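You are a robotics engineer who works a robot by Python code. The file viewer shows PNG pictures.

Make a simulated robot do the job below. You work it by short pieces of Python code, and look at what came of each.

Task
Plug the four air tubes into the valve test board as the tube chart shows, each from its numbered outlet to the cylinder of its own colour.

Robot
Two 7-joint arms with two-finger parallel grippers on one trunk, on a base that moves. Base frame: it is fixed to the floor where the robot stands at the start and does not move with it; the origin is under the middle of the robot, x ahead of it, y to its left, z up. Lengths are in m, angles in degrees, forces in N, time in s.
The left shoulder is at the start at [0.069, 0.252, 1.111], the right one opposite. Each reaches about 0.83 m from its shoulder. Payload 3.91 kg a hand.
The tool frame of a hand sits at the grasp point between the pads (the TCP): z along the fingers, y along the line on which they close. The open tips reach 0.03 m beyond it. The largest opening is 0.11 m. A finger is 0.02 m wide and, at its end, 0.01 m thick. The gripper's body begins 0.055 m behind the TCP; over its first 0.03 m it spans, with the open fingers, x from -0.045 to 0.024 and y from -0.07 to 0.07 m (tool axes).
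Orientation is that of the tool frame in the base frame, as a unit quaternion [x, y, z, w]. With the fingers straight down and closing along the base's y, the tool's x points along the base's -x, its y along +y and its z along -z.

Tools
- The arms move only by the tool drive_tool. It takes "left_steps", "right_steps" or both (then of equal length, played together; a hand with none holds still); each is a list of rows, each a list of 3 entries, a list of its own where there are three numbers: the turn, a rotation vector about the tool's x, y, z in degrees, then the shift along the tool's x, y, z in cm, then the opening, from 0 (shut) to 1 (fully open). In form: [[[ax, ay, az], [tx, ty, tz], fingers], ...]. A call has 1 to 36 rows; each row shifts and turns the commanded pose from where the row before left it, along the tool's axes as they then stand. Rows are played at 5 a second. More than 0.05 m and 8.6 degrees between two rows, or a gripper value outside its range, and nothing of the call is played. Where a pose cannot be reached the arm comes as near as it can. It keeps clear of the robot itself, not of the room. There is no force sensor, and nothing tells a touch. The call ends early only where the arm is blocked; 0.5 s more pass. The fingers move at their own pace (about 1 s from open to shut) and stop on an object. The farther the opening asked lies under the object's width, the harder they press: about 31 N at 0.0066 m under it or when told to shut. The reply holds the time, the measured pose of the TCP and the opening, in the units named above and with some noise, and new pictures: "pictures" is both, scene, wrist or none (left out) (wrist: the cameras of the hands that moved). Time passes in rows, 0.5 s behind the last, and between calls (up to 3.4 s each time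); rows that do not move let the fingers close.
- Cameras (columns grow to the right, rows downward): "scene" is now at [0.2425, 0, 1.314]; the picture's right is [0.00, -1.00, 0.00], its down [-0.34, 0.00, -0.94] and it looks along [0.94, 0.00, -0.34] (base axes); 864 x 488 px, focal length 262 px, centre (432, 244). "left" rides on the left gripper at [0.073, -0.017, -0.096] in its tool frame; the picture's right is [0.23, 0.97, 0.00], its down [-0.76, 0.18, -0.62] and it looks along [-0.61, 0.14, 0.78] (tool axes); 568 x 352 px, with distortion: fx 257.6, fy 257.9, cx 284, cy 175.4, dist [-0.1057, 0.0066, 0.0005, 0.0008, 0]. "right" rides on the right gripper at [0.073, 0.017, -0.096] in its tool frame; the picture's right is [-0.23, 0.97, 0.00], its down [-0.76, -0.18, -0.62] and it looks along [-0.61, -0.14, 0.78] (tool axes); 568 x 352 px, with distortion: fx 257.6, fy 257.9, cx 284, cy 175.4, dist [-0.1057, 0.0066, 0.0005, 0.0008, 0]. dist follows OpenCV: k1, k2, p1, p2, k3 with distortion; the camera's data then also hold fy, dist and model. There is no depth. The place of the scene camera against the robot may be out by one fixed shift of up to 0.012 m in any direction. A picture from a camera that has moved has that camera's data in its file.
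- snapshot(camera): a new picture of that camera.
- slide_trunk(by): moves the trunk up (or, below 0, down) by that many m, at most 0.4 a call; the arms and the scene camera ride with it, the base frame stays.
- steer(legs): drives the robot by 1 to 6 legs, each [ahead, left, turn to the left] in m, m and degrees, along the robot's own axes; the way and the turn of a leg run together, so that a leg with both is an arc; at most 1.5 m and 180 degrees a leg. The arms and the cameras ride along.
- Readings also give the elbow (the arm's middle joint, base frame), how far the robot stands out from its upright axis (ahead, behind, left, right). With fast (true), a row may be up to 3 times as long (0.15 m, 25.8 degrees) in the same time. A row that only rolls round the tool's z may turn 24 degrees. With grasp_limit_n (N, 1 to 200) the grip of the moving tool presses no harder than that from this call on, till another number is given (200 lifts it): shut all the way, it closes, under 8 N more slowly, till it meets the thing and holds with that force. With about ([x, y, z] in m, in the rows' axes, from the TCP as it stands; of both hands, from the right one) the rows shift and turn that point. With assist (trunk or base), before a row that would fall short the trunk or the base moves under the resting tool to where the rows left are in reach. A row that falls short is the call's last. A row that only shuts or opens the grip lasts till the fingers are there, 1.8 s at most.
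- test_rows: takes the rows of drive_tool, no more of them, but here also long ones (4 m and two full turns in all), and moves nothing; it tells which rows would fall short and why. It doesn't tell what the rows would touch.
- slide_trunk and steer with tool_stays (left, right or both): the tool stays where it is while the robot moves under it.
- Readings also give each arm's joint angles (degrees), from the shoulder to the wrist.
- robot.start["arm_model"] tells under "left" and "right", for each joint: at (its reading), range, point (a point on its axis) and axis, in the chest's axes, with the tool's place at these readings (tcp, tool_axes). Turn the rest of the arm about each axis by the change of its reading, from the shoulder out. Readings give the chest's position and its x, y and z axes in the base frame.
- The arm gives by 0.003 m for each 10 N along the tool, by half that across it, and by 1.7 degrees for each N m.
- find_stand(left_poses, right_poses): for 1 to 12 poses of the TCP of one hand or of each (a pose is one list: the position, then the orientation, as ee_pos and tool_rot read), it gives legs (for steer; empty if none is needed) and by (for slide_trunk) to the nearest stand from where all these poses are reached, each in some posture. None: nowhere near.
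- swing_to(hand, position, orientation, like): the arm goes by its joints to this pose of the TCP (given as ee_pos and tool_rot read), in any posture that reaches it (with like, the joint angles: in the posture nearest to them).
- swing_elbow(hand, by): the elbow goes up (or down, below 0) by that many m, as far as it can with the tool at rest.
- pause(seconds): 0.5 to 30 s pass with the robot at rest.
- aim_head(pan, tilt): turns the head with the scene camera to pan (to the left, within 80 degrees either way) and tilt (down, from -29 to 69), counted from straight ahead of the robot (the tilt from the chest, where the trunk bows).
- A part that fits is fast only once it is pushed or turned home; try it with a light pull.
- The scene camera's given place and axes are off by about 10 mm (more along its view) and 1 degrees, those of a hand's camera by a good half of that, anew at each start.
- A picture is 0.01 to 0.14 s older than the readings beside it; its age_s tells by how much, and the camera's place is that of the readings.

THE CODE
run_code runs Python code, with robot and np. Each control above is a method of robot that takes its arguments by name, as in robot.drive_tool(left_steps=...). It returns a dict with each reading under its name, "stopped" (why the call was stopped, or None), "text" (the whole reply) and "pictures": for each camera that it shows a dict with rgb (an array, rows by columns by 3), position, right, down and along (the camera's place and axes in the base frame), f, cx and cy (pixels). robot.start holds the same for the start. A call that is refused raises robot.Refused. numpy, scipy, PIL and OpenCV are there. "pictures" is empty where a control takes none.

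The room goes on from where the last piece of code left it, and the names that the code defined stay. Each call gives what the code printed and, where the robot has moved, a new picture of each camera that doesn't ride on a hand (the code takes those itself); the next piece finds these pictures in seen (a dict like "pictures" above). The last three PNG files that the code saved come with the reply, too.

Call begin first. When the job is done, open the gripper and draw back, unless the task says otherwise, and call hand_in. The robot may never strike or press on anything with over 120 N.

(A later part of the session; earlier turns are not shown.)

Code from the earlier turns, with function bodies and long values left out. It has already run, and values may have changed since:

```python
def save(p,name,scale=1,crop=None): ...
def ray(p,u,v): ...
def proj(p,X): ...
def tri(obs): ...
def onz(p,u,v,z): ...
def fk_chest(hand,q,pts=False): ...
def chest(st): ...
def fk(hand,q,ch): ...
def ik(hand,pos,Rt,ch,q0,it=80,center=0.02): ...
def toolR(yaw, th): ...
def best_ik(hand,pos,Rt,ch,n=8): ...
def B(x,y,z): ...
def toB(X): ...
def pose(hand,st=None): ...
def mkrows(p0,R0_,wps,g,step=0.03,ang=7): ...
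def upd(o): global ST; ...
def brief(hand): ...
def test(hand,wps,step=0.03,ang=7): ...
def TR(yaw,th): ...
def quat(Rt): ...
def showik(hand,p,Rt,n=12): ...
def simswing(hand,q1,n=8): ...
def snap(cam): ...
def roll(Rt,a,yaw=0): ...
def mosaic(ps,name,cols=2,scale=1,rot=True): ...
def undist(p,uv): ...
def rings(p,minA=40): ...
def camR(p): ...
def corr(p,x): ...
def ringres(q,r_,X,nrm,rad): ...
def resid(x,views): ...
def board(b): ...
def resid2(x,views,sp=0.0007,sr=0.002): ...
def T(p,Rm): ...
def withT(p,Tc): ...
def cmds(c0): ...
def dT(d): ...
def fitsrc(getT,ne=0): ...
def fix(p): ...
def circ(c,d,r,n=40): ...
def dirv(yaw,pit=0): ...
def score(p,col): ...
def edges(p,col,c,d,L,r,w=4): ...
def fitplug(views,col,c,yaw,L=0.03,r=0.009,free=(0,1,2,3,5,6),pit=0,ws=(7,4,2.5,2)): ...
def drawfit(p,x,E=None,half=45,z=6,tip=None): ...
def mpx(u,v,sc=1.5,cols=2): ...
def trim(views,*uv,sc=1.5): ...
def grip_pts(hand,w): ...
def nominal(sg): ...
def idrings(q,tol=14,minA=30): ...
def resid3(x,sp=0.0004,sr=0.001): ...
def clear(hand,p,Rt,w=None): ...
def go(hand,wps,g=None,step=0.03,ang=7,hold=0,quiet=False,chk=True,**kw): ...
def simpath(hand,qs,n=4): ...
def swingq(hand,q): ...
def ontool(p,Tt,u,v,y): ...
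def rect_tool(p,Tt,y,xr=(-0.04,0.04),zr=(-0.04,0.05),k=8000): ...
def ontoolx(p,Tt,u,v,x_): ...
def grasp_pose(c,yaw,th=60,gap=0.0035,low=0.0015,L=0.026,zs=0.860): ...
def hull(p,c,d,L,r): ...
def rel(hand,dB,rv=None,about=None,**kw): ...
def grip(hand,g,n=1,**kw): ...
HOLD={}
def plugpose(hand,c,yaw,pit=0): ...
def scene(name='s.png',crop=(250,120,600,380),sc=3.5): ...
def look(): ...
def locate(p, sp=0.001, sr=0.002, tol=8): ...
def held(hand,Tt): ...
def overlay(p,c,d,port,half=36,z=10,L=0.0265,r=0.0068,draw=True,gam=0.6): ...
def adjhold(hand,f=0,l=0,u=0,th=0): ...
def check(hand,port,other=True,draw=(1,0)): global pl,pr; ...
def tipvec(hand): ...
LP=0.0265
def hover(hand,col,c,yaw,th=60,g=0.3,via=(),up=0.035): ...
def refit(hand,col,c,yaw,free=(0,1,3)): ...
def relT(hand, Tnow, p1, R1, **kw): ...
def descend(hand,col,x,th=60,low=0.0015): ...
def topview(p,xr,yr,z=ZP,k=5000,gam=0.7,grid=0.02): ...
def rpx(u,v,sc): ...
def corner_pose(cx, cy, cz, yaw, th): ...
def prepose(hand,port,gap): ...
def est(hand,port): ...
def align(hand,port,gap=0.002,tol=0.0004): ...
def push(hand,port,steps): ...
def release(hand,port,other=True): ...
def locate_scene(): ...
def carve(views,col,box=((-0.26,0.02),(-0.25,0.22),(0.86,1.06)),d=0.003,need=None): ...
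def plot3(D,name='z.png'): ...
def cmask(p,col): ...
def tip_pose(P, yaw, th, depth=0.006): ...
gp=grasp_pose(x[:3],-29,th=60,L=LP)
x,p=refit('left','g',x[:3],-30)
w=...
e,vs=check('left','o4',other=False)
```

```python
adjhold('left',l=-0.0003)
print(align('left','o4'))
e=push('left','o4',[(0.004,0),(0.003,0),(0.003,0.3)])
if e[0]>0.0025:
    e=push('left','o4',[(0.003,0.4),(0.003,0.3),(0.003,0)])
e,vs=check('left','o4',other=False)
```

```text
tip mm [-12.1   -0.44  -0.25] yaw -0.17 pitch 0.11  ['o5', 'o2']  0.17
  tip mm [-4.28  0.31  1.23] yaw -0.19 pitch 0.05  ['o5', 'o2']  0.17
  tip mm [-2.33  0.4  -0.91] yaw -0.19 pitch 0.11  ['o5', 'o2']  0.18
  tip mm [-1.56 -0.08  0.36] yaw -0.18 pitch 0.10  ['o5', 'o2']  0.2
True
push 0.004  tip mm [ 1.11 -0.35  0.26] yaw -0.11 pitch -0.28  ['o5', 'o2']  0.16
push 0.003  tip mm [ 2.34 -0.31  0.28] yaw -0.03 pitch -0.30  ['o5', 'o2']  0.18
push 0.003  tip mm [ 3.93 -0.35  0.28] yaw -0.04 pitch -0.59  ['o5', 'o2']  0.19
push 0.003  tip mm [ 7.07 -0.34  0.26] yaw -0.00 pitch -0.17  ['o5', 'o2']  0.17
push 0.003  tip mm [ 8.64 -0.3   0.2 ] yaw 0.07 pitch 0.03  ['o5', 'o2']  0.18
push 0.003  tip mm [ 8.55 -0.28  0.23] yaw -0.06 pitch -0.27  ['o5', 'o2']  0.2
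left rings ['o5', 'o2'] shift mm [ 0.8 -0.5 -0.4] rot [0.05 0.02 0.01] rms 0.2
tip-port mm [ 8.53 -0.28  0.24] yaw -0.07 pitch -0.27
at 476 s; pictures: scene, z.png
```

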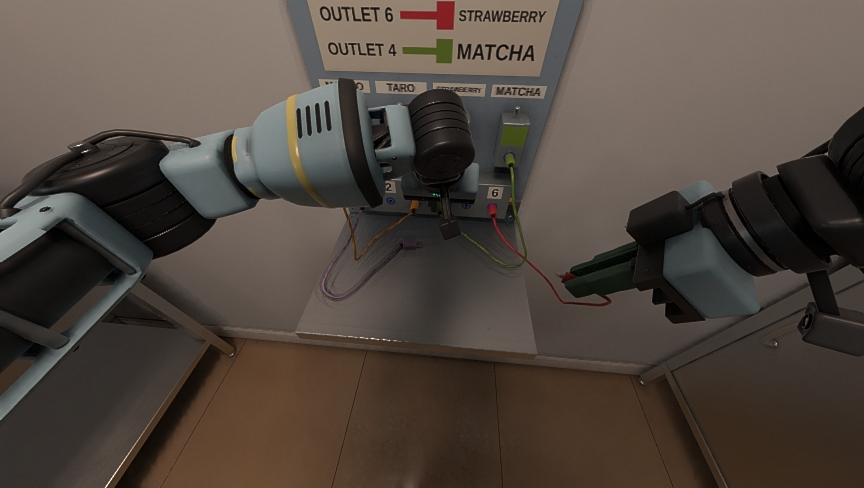

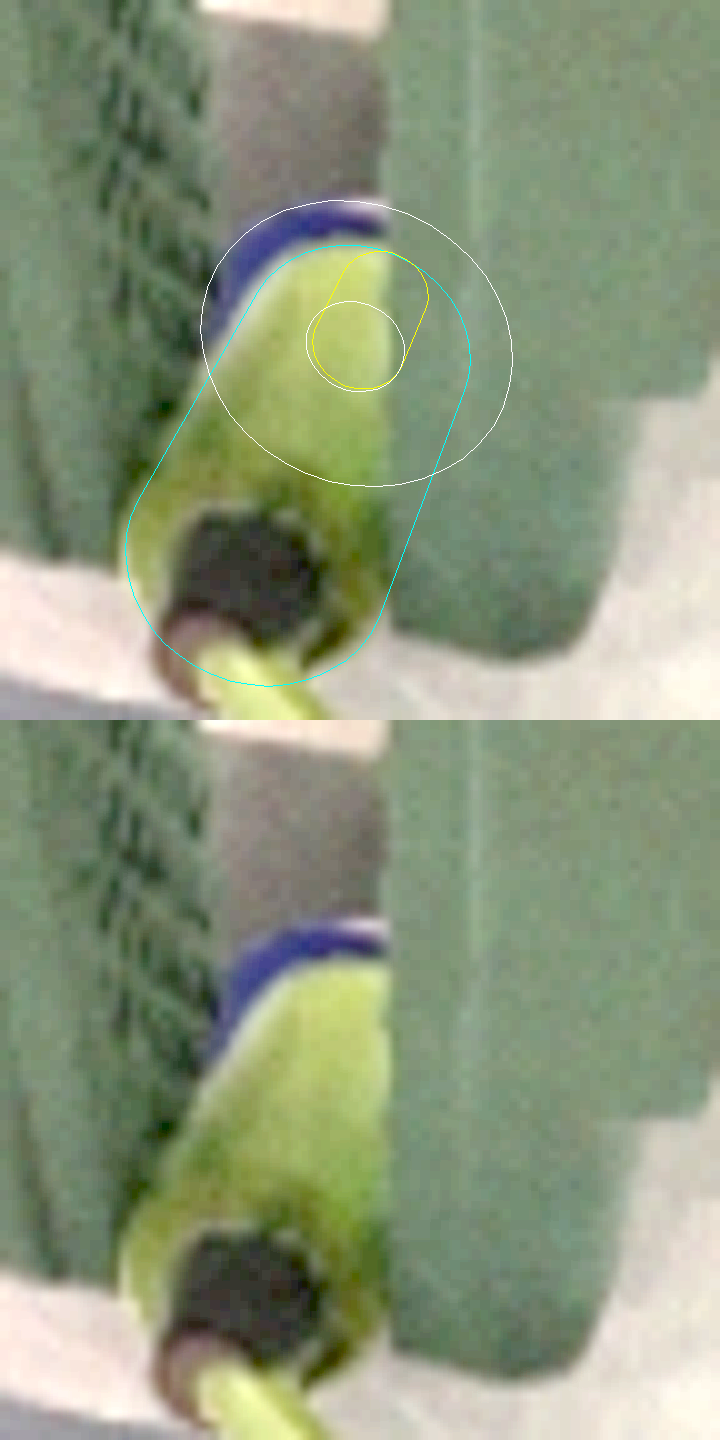

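```python
e=push('left','o4',[(-0.0088,-1.0),(-0.003,0)])
if e[0]>0.0078:
    vs=release('left','o4',other=False);mosaic(vs,'l.png',1,1.8)
```

```text
push -0.0088  tip mm [ 8.56 -0.25  0.19] yaw -0.13 pitch -0.32  ['o5', 'o2']  0.18
push -0.003  tip mm [ 8.48 -0.22  0.26] yaw -0.08 pitch 0.14  ['o5', 'o2']  0.2
push 0.007  tip mm [ 8.5  -0.2   0.21] yaw -0.18 pitch -0.49  ['o5', 'o2']  0.19
push -0.004  tip mm [ 8.54 -0.22  0.21] yaw -0.07 pitch -0.13  ['o5', 'o2']  0.19
left B [-0.0284 -0.0254  0.9605] w 0.0298 q [115.5, 15.0, -84.4, 90.8, 58.2, -87.4, 75.4] t 481.5
 err mm [-0.8  0.4  0.9] deg [ 0.03  0.01 -0.11] left B [-0.0472 -0.025   0.9964] w 0.0298 q [118.0, 15.8, -81.7, 94.9, 60.9, -92.0, 76.9] t 482.8
left rings ['o5', 'o2'] shift mm [ 0.2 -0.2 -0.5] rot [-0.01  0.    0.05] rms 0.16
at 483 s; pictures: scene, z.png, l.png
```

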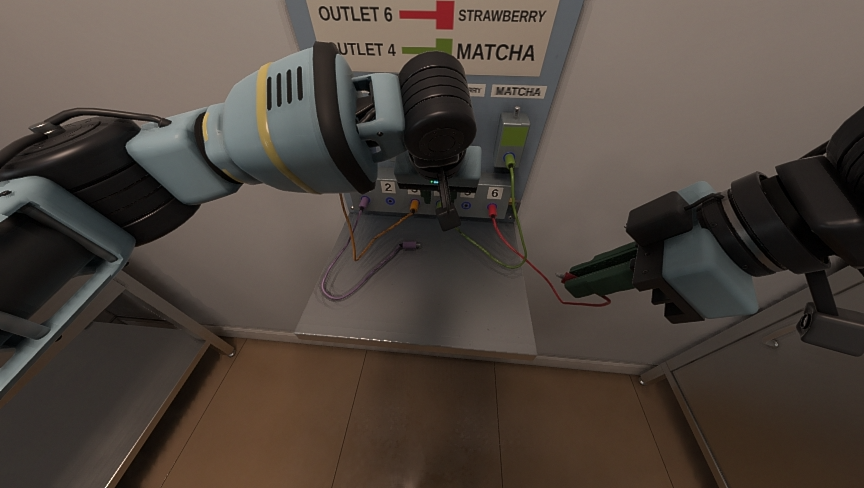

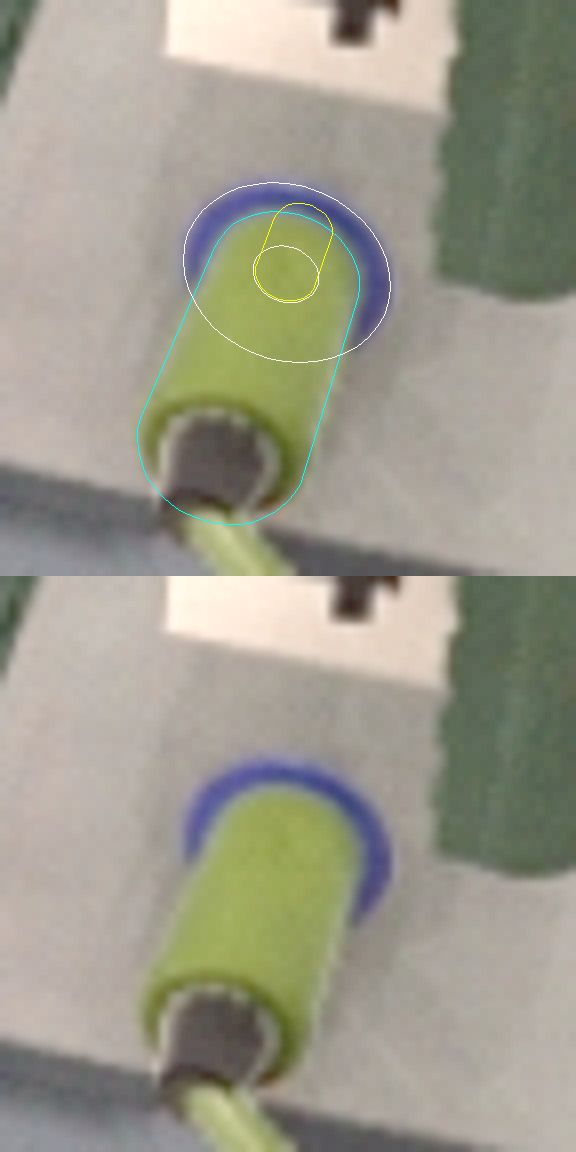

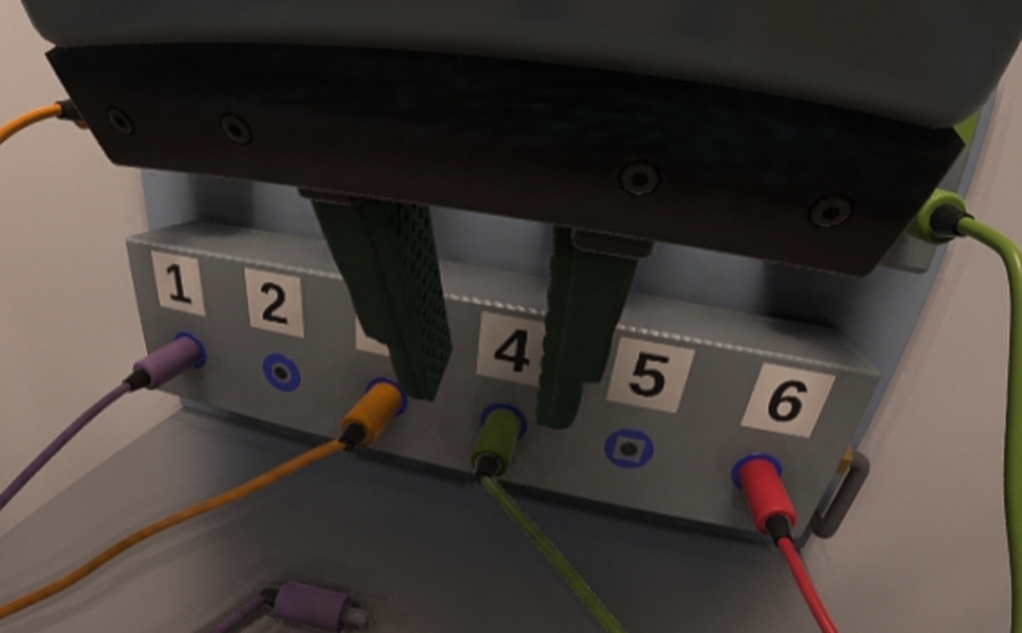

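```python
go('left',[(B(-0.11,-0.01,1.03),TR(0,60)),(B(-0.17,0.06,1.06),TR(-20,55)),(B(-0.175,0.135,1.075),TR(-50,45))],g=0.3,step=0.025,hold=1)
w=[plugpose('right',B(-0.21,-0.14,1.02),40),plugpose('right',B(-0.17,-0.07,1.03),12)]
print([clear('right',*q) for q in w])
go('right',w,step=0.015,ang=6,hold=2)
pl=fix(snap('left'));pr=fix(snap('right'));mosaic([pl,pr],'l.png',2,1.6);_=scene(sc=3)
```

```text
err mm [ 1.1 -0.4 -0.6] deg [-0.1  -0.07 -0.26] left B [-0.1739  0.1346  1.0744] w 0.0326 q [111.6, 65.6, -62.1, 133.2, 88.0, -64.7, 20.2] t 485.8
[(168, 154), (160, 164)]
 err mm [ 0.7 -0.2  1.2] deg [-0.08 -0.03 -0.14] right B [-0.1846 -0.0736  1.0559] w 0.0124 q [129.5, 22.4, -79.3, 122.3, 76.1, -95.9, 86.1] t 488.3
at 488 s; pictures: scene, l.png, s.png
```

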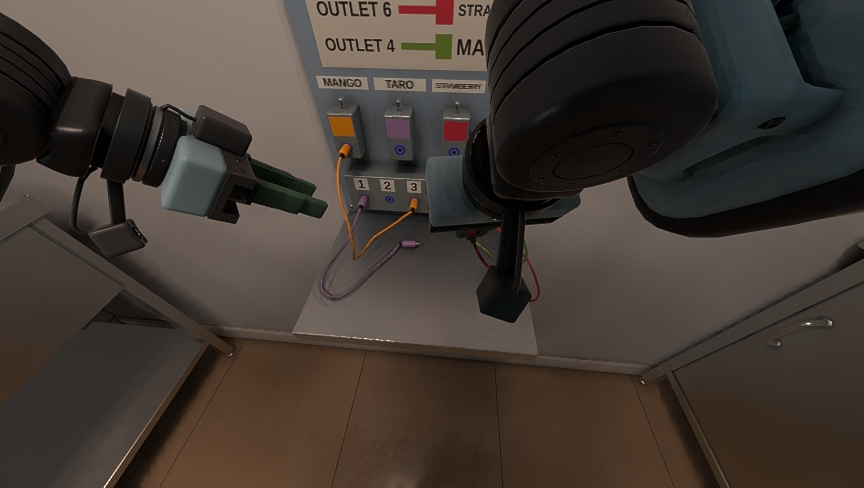

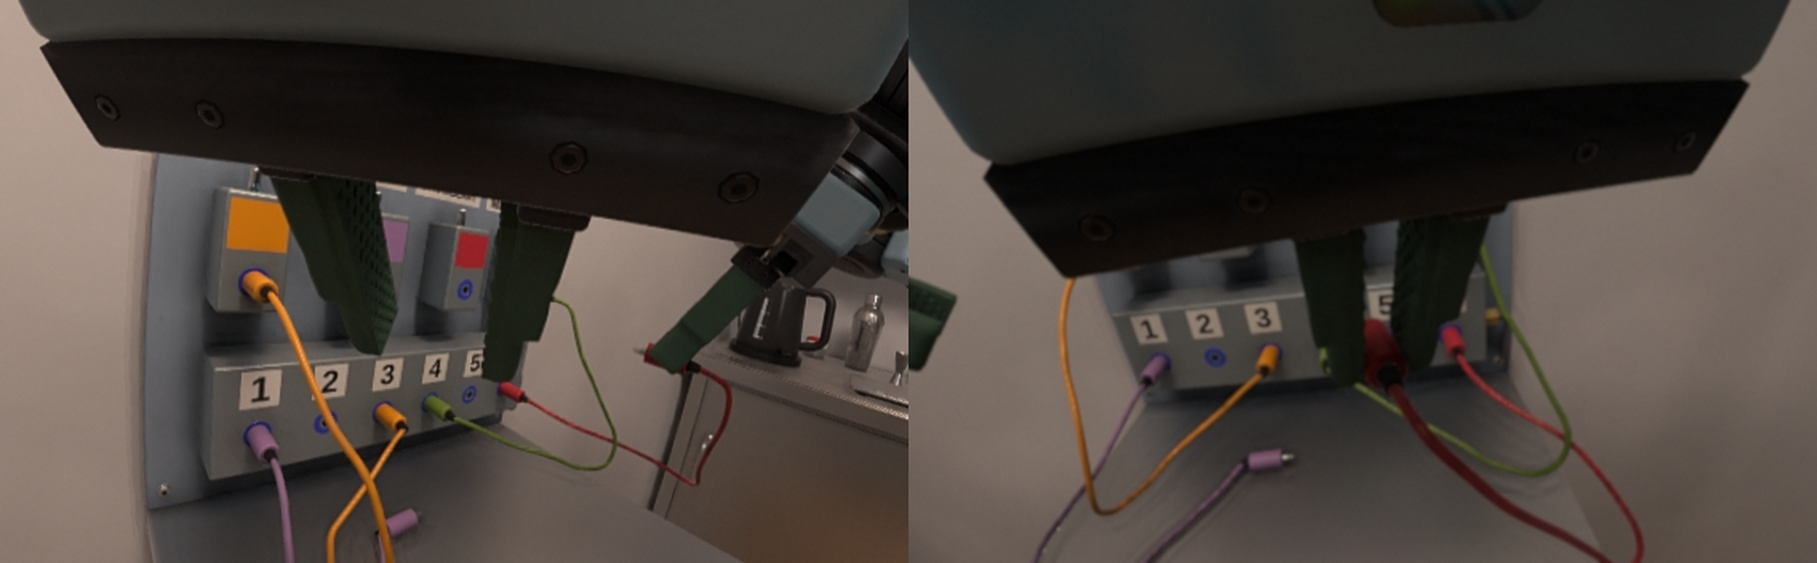

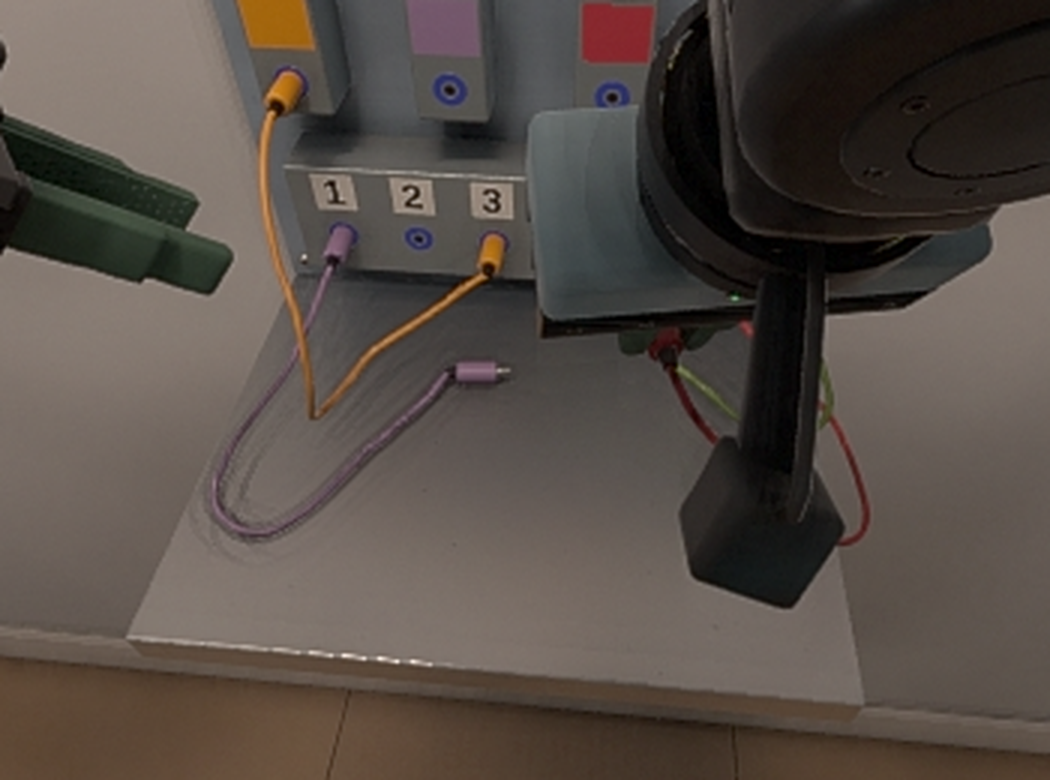

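```python
b=prepose('right','c3',0.014);print(clear('right',*b))
go('right',[prepose('right','c3',0.06),b],step=0.012,ang=5,hold=3)
go('left',[(B(-0.135,0.135,1.085),TR(-38,48))],step=0.02,hold=2)
e,vs=check('right','c3',other=True)
mosaic(vs,'l.png',2,1.6)
```

```text
(28, 174)
 err mm [-0.2 -0.7  1.1] deg [ 0.19 -0.1  -0.01] right B [-0.0523 -0.0459  1.0664] w 0.0124 q [131.2, 12.2, -84.3, 90.0, 72.5, -91.4, 76.3] t 491.3
 err mm [-0.2  1.4 -1.6] deg [ 0.12  0.23 -0.05] left B [-0.1352  0.1364  1.0834] w 0.0326 q [119.1, 58.5, -66.3, 127.1, 82.2, -73.3, 33.1] t 492.5
right rings ['o2', 'c2'] shift mm [-0.4 -0.8 -0.3] rot [-0.17 -0.06  0.06] rms 0.23
left rings ['o2', 'c2'] shift mm [-0.2  0.5 -0.1] rot [-0.05  0.01  0.01] rms 0.34
tip-port mm [-14.22  -1.04   1.33] yaw -0.04 pitch 0.2
at 492 s; pictures: scene, z.png, l.png
```

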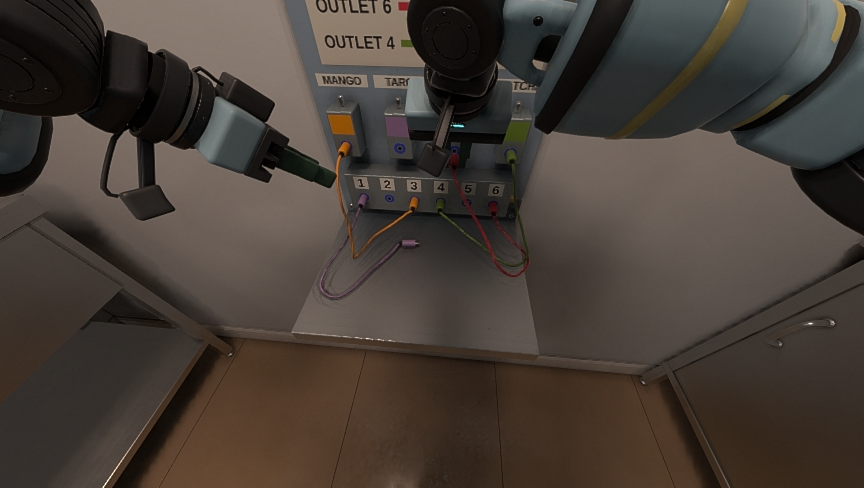

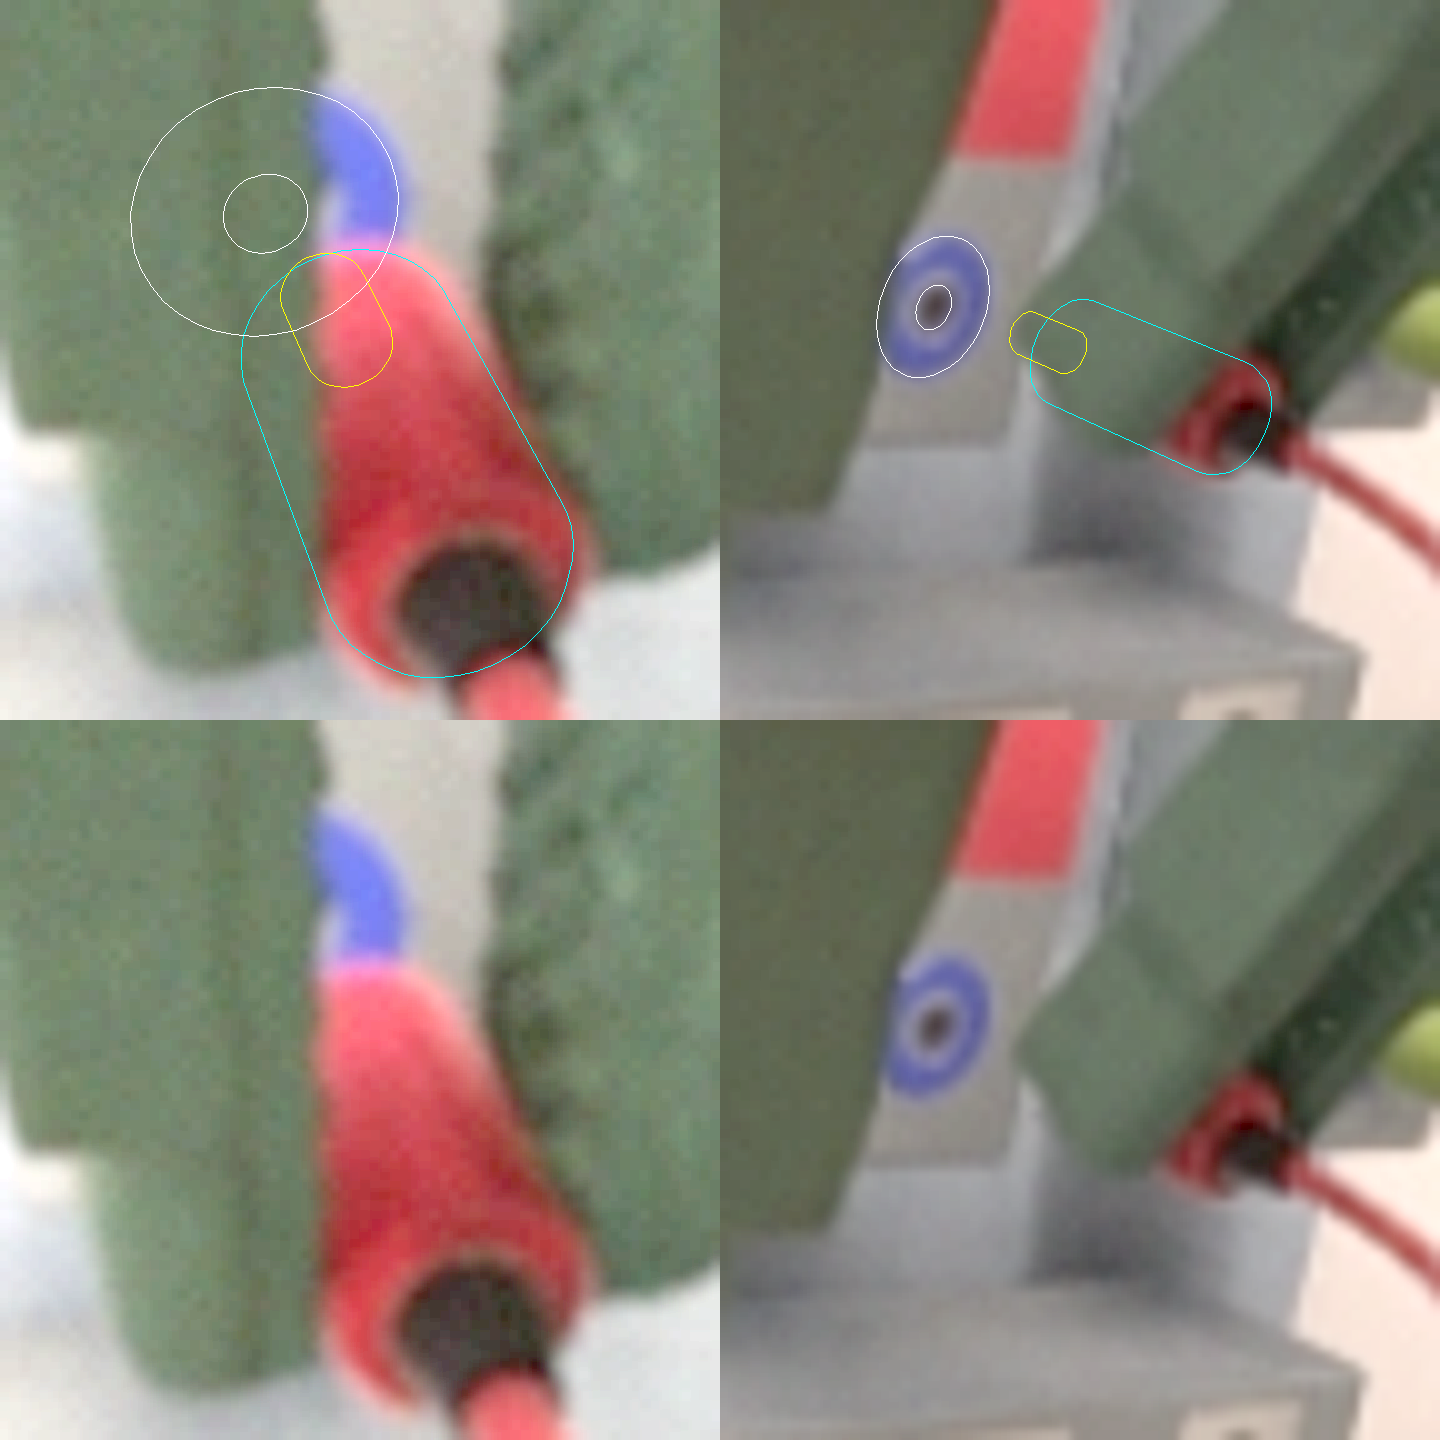

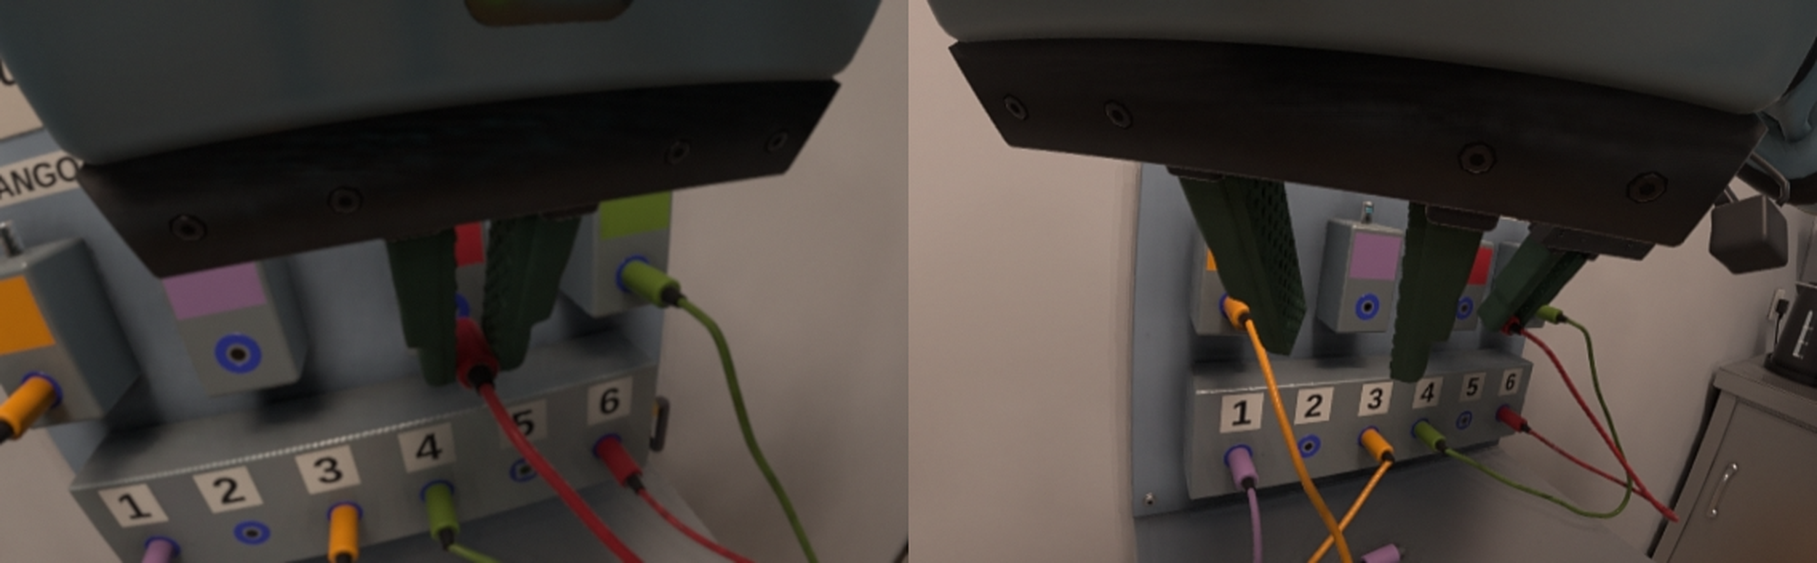

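```python
adjhold('right',f=-0.0006,u=0.0003)
print(align('right','c3'))
e=push('right','c3',[(0.004,0),(0.003,0),(0.003,0.3)])
if e[0]>0.0025:
    e=push('right','c3',[(0.003,0.4),(0.003,0.3),(0.003,0)])
e,vs=check('right','c3',other=True)
```

```text
tip mm [-14.78  -1.01   1.6 ] yaw -0.04 pitch 0.20  ['o2', 'c2']  0.23
  tip mm [-4.73 -0.49 -1.05] yaw 0.07 pitch 0.24  ['o2', 'c2']  0.26
  tip mm [-2.69 -0.07  1.01] yaw -0.01 pitch 0.07  ['c2']  0.23
  tip mm [-2.1  -0.27 -0.1 ] yaw -0.01 pitch 0.08  ['c2']  0.23
True
push 0.004  tip mm [ 0.87 -0.9  -0.26] yaw -0.16 pitch -0.34  ['c2']  0.22
push 0.003  tip mm [ 2.37 -0.94 -0.08] yaw -0.24 pitch -0.56  ['c2']  0.21
push 0.003  tip mm [ 3.64 -0.96 -0.12] yaw -0.20 pitch -0.57  ['c2']  0.18
push 0.003  tip mm [ 5.27 -0.94 -0.07] yaw -0.20 pitch -0.21  ['c2']  0.24
push 0.003  tip mm [ 8.91 -1.04  0.25] yaw -0.27 pitch 0.01  ['c2']  0.26
push 0.003  tip mm [ 9.02 -1.    0.11] yaw -0.24 pitch -0.42  ['c2']  0.2
right rings ['c2'] shift mm [-1.3 -0.8  1.3] rot [-0.02  0.01 -0.02] rms 0.2
left rings ['o2', 'c2'] shift mm [-0.2 -0.  -0.5] rot [-0.05  0.02  0.04] rms 0.27
tip-port mm [ 9.05 -0.99  0.1 ] yaw -0.24 pitch -0.42
at 501 s; pictures: scene, z.png
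```

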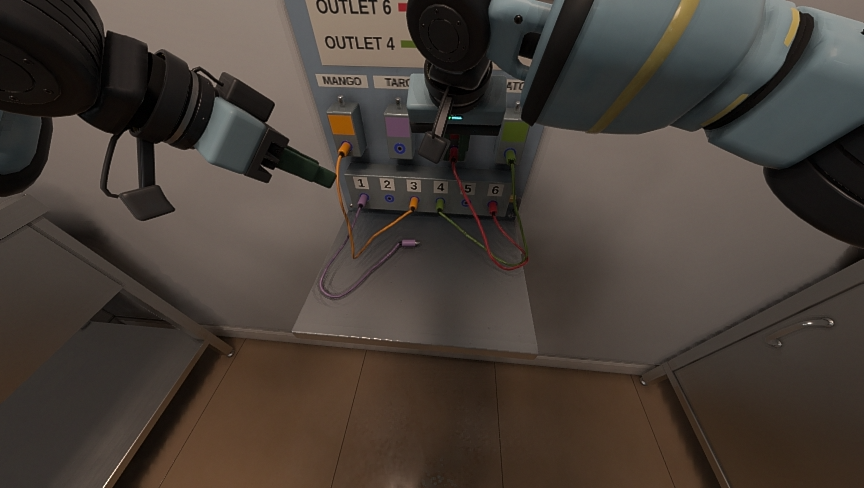

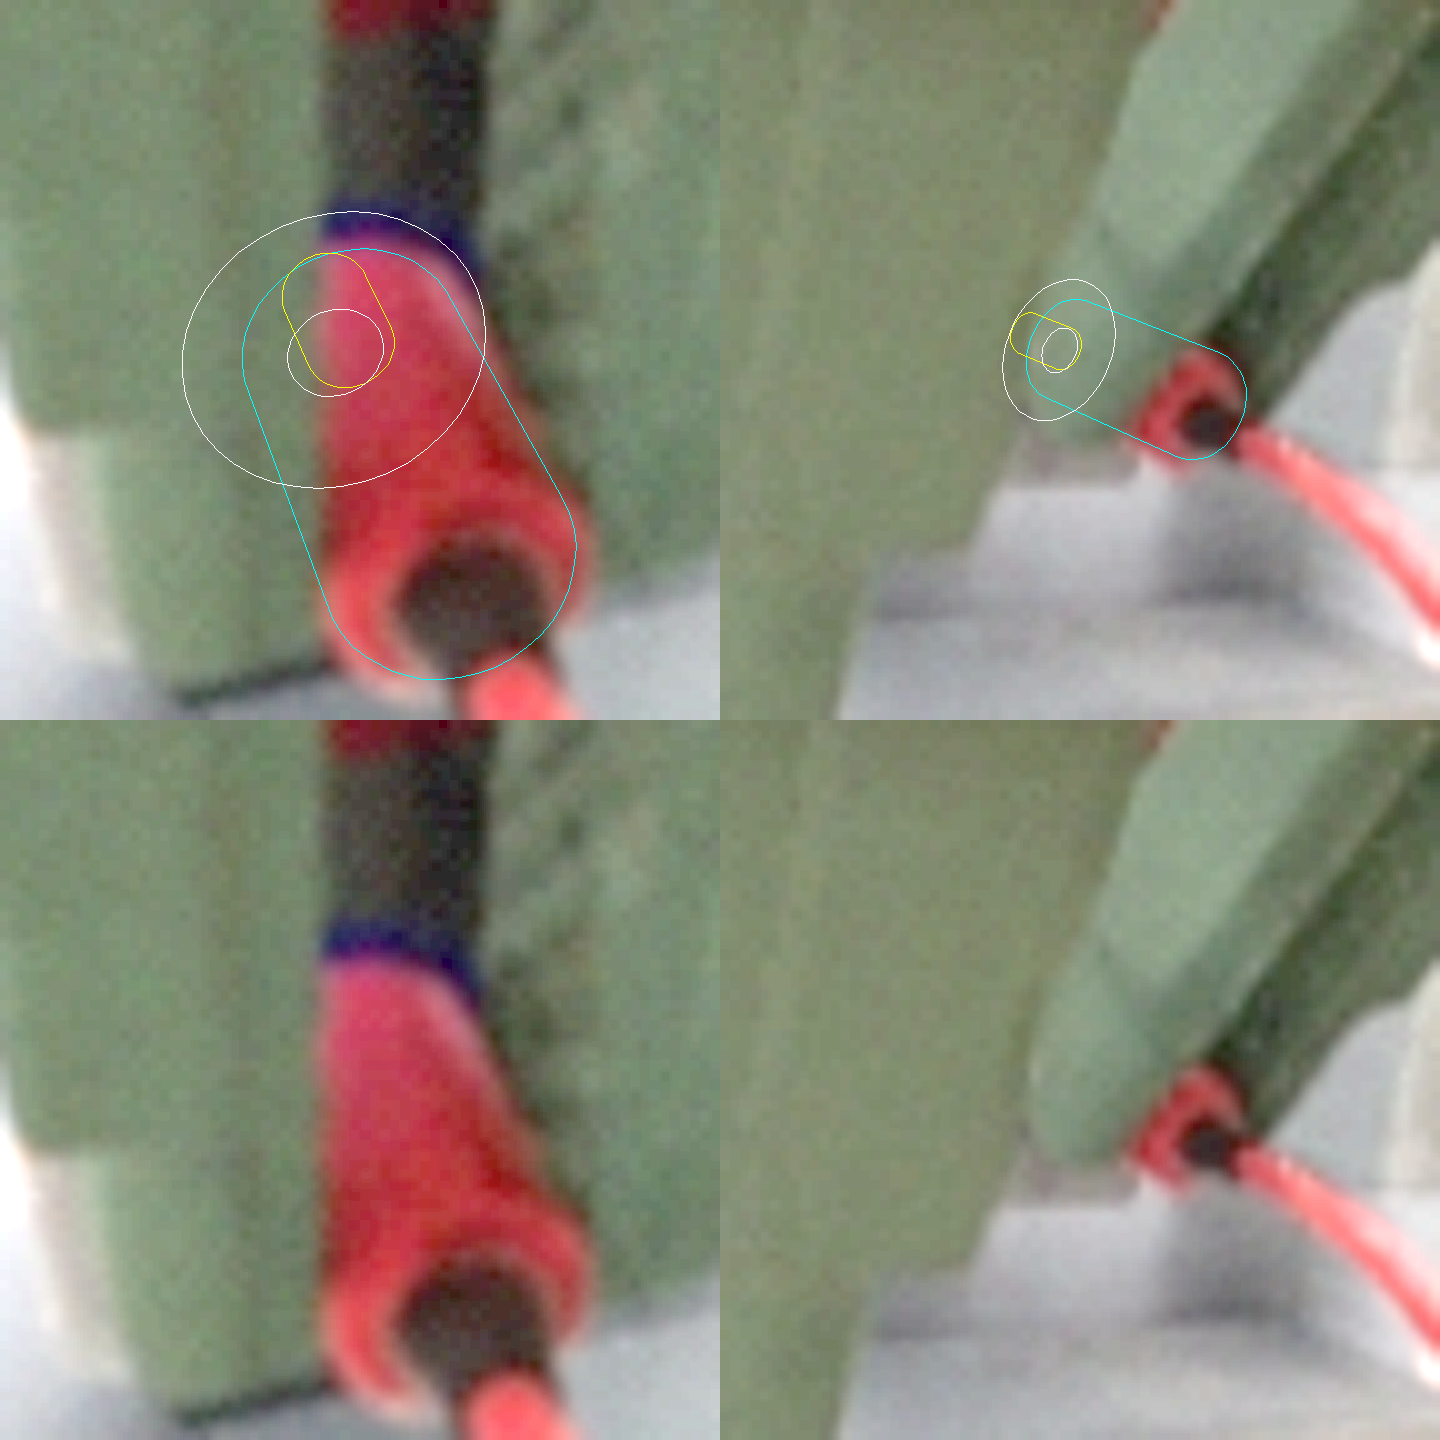

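```python
e=push('right','c3',[(-0.0079,-1.0),(-0.003,0)])
if e[0]>0.008:
    vs=release('right','c3',other=True);mosaic(vs,'l.png',2,1.6)
```

```text
push -0.0079  tip mm [ 8.99 -0.98  0.01] yaw -0.43 pitch -0.39  ['c2']  0.22
push -0.003  tip mm [ 8.98 -1.    0.07] yaw -0.36 pitch 0.30  ['c2']  0.17
push 0.007  tip mm [ 9.12 -0.92 -0.11] yaw -0.27 pitch -0.36  ['c2']  0.2
push -0.004  tip mm [ 8.97 -0.97  0.07] yaw -0.44 pitch -0.06  ['c2']  0.2
right B [-0.0266 -0.0436  1.0638] w 0.0293 q [130.2, 10.3, -84.0, 83.6, 71.4, -90.1, 71.7] t 506.3
 err mm [-0.  -1.   0.2] deg [0. 0. 0.] right B [-0.0446 -0.0446  1.099 ] w 0.0293 q [134.0, 10.7, -82.4, 85.3, 74.9, -93.1, 72.6] t 507.6
right rings ['c2'] shift mm [-1.  -0.3  0.6] rot [-0.01  0.01 -0.02] rms 0.18
left rings ['c2'] shift mm [ 0.  -0.3 -0.1] rot [ 0. -0.  0.] rms 0.1
at 508 s; pictures: scene, z.png, l.png
```

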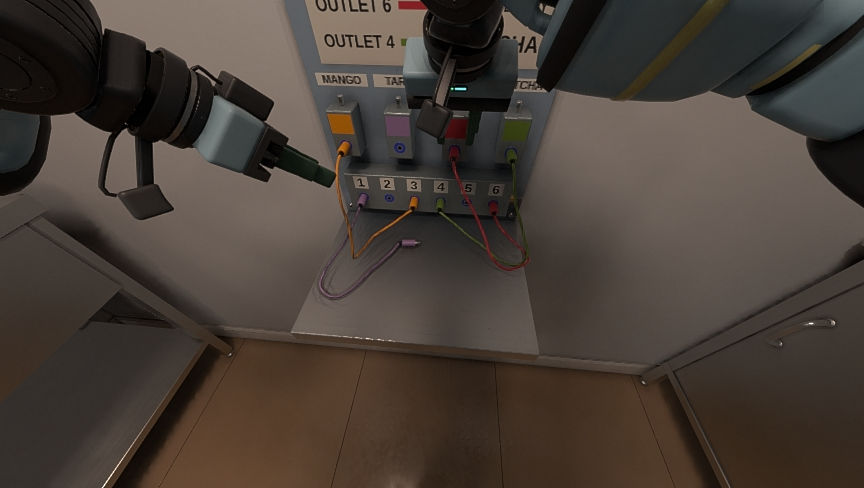

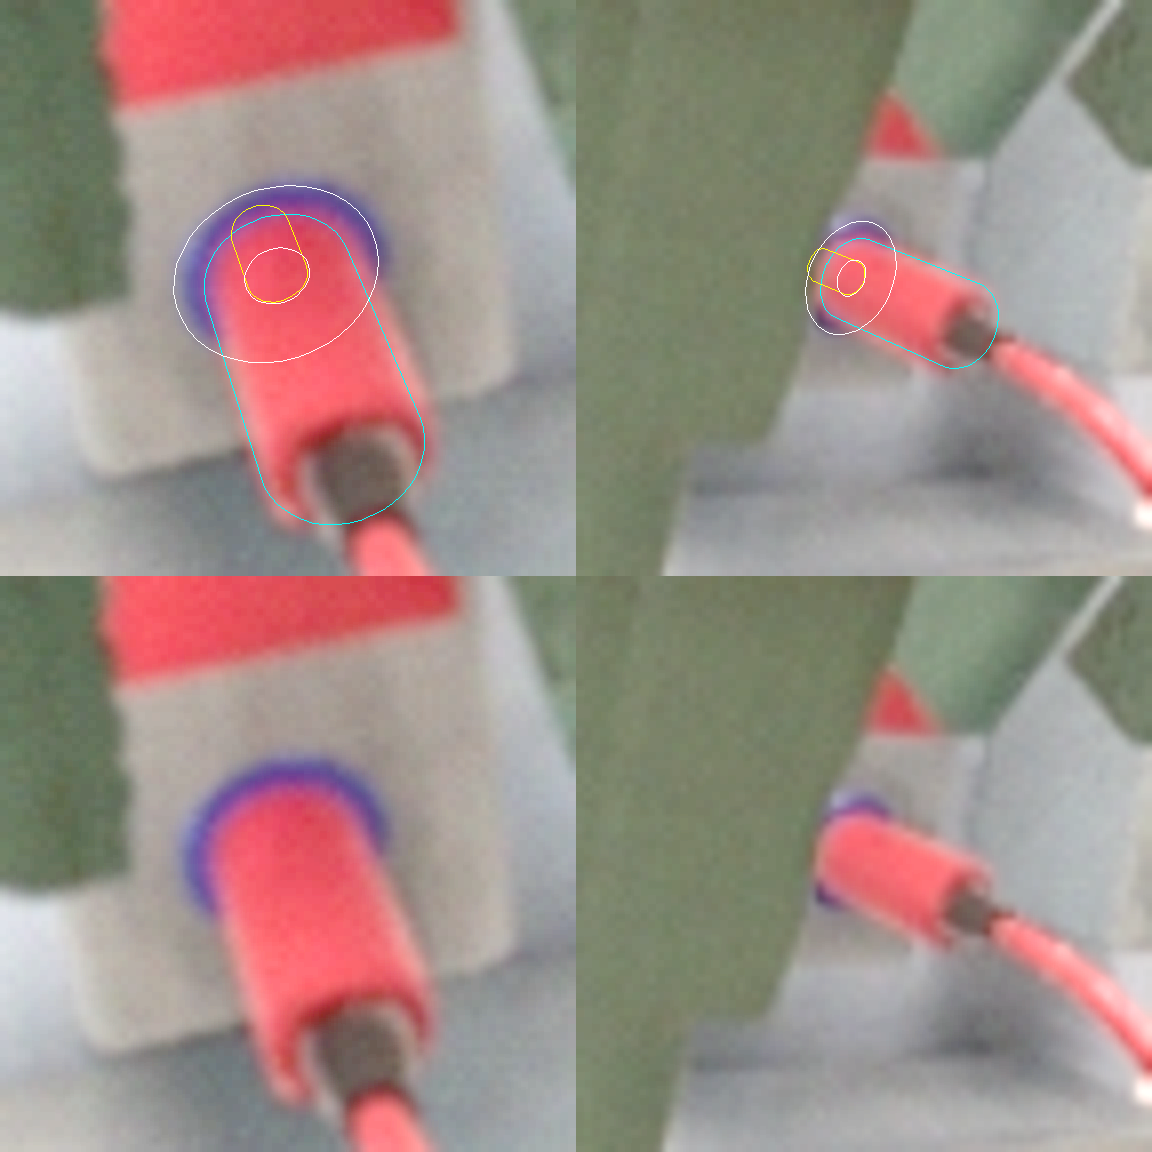

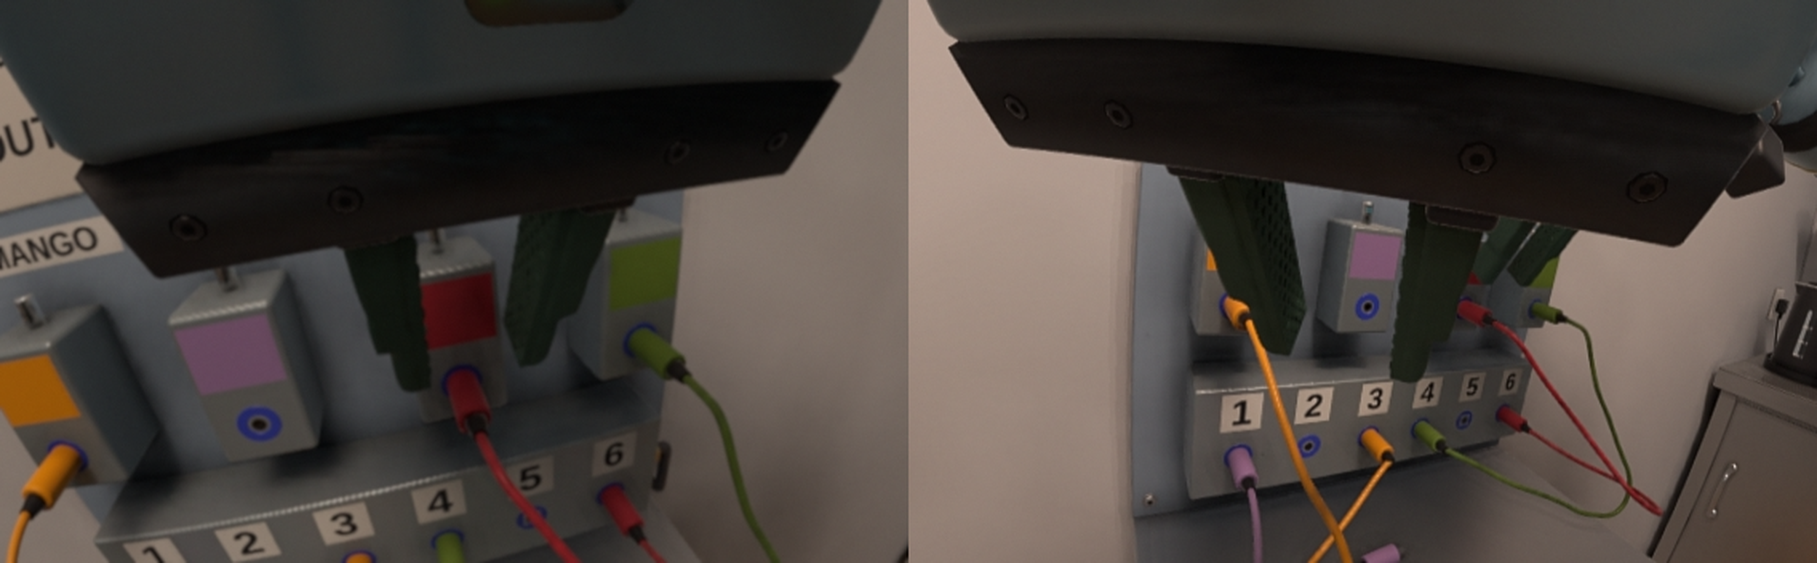

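```python
go('right',[(B(-0.11,-0.045,1.11),TR(0,60)),(B(-0.19,-0.08,1.08),TR(25,58)),(B(-0.20,-0.09,1.02),TR(45,55))],g=0.5,step=0.025,hold=2)
pl=fix(snap('left'));pr=fix(snap('right'));mosaic([pl,pr],'l.png',2,1.6);_=scene(sc=3)
```

```text
err mm [-1.4  0.8 -0.8] deg [ 0.4   0.14 -0.31] right B [-0.2014 -0.0892  1.0192] w 0.0546 q [120.1, 36.5, -77.5, 132.6, 72.0, -76.7, 52.8] t 510.1
at 510 s; pictures: scene, l.png, s.png
```

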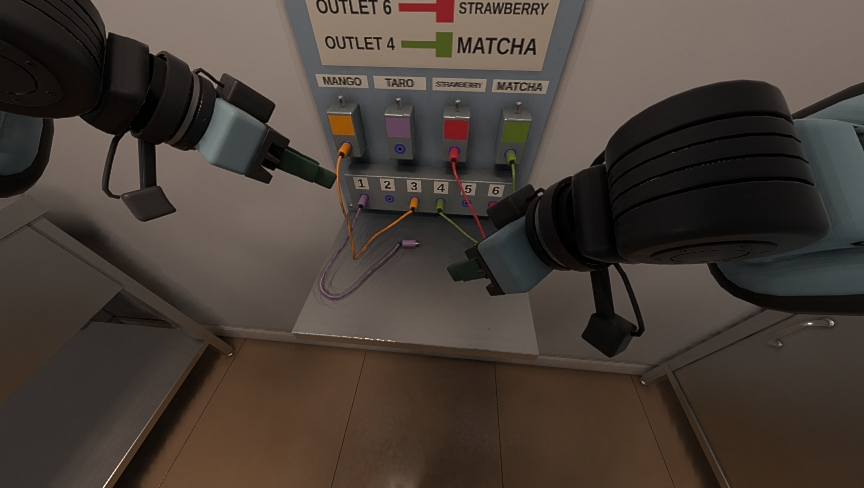

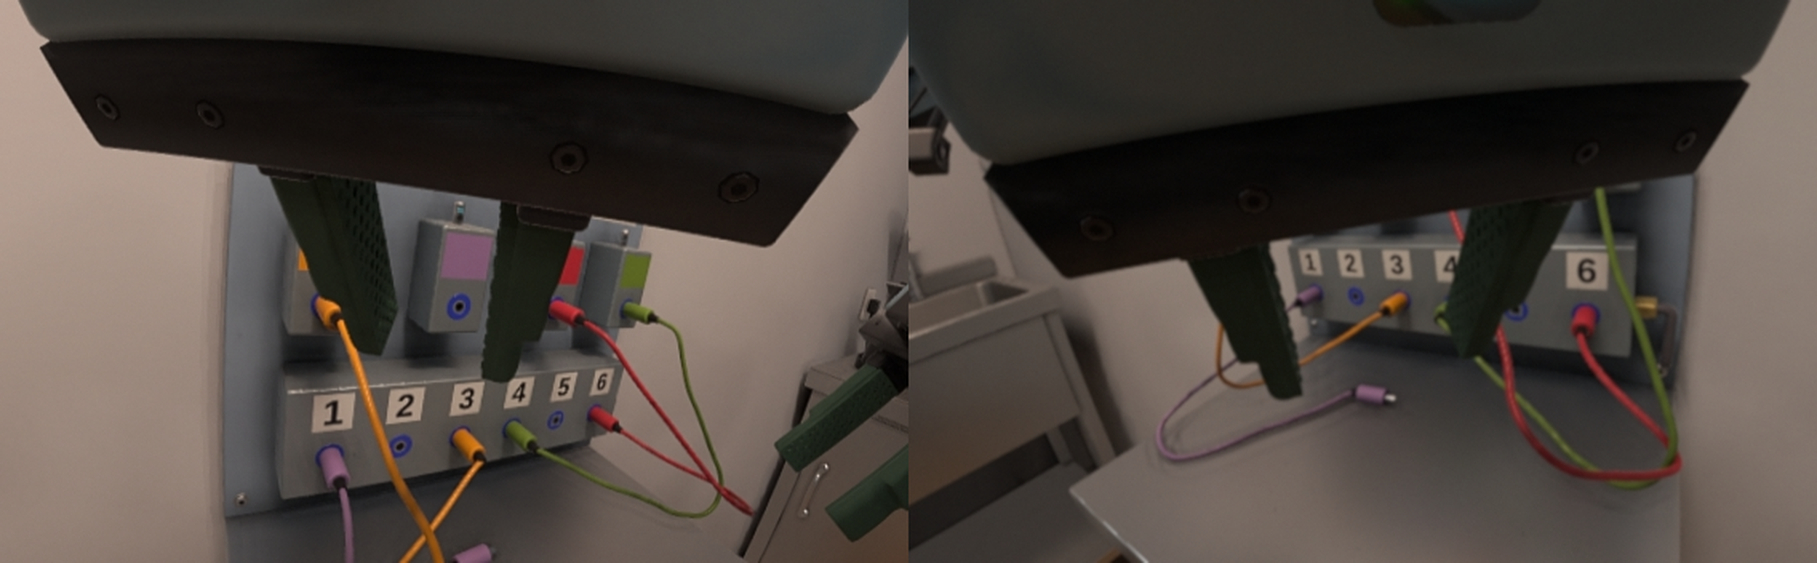

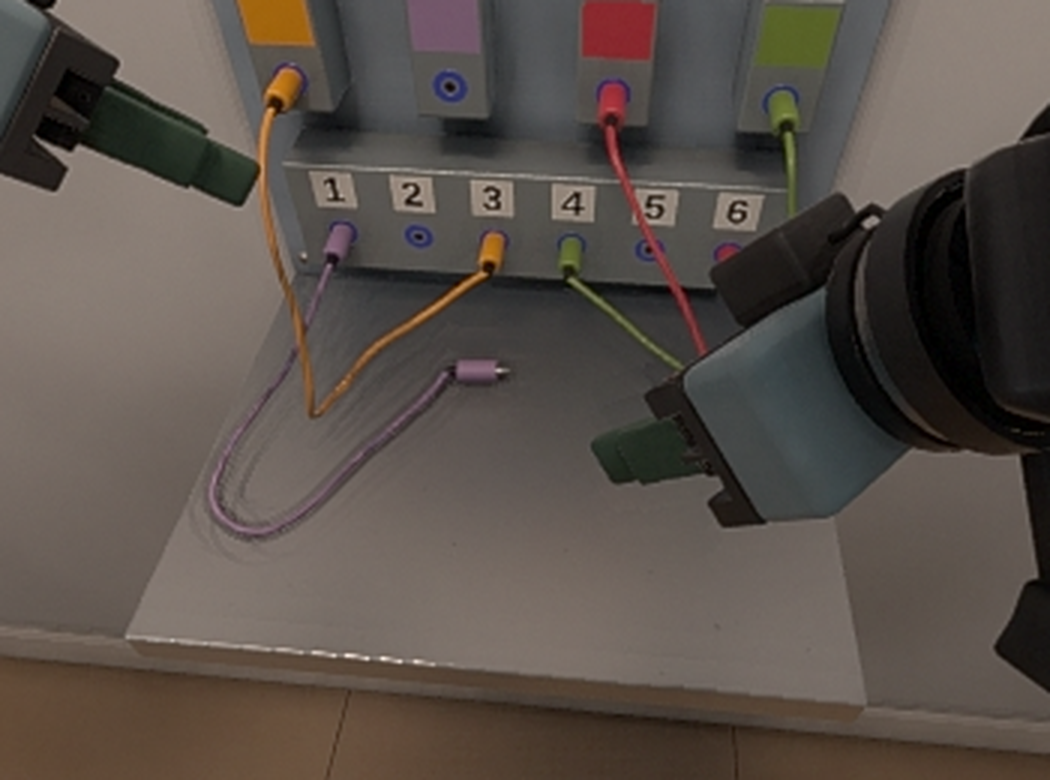

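```python
go('right',[(B(-0.20,-0.085,1.0),TR(62,52))],g=0.9,step=0.025,hold=3)
pr=fix(snap('right'))
SC,dd=locate_scene()
D={c:carve([pr,SC],c,d=0.002,box=((-0.24,0.0),(-0.02,0.22),(0.86,1.06))) for c in 'op'}
plot3(D);mosaic([pr],'r.png',1,1.8)
```

```text
err mm [ 0.5  0.1 -0.4] deg [-0.2  -0.29 -0.19] right B [-0.1995 -0.0849  0.9996] w 0.0986 q [116.2, 40.7, -79.3, 130.4, 75.9, -64.8, 30.3] t 511.4
scene rings ['c2', 'o2'] [0.0033 0.0006 0.0035 0.0005 0.0049 0.0009] 0.024238048899150044
at 511 s; pictures: scene, z.png, r.png
```

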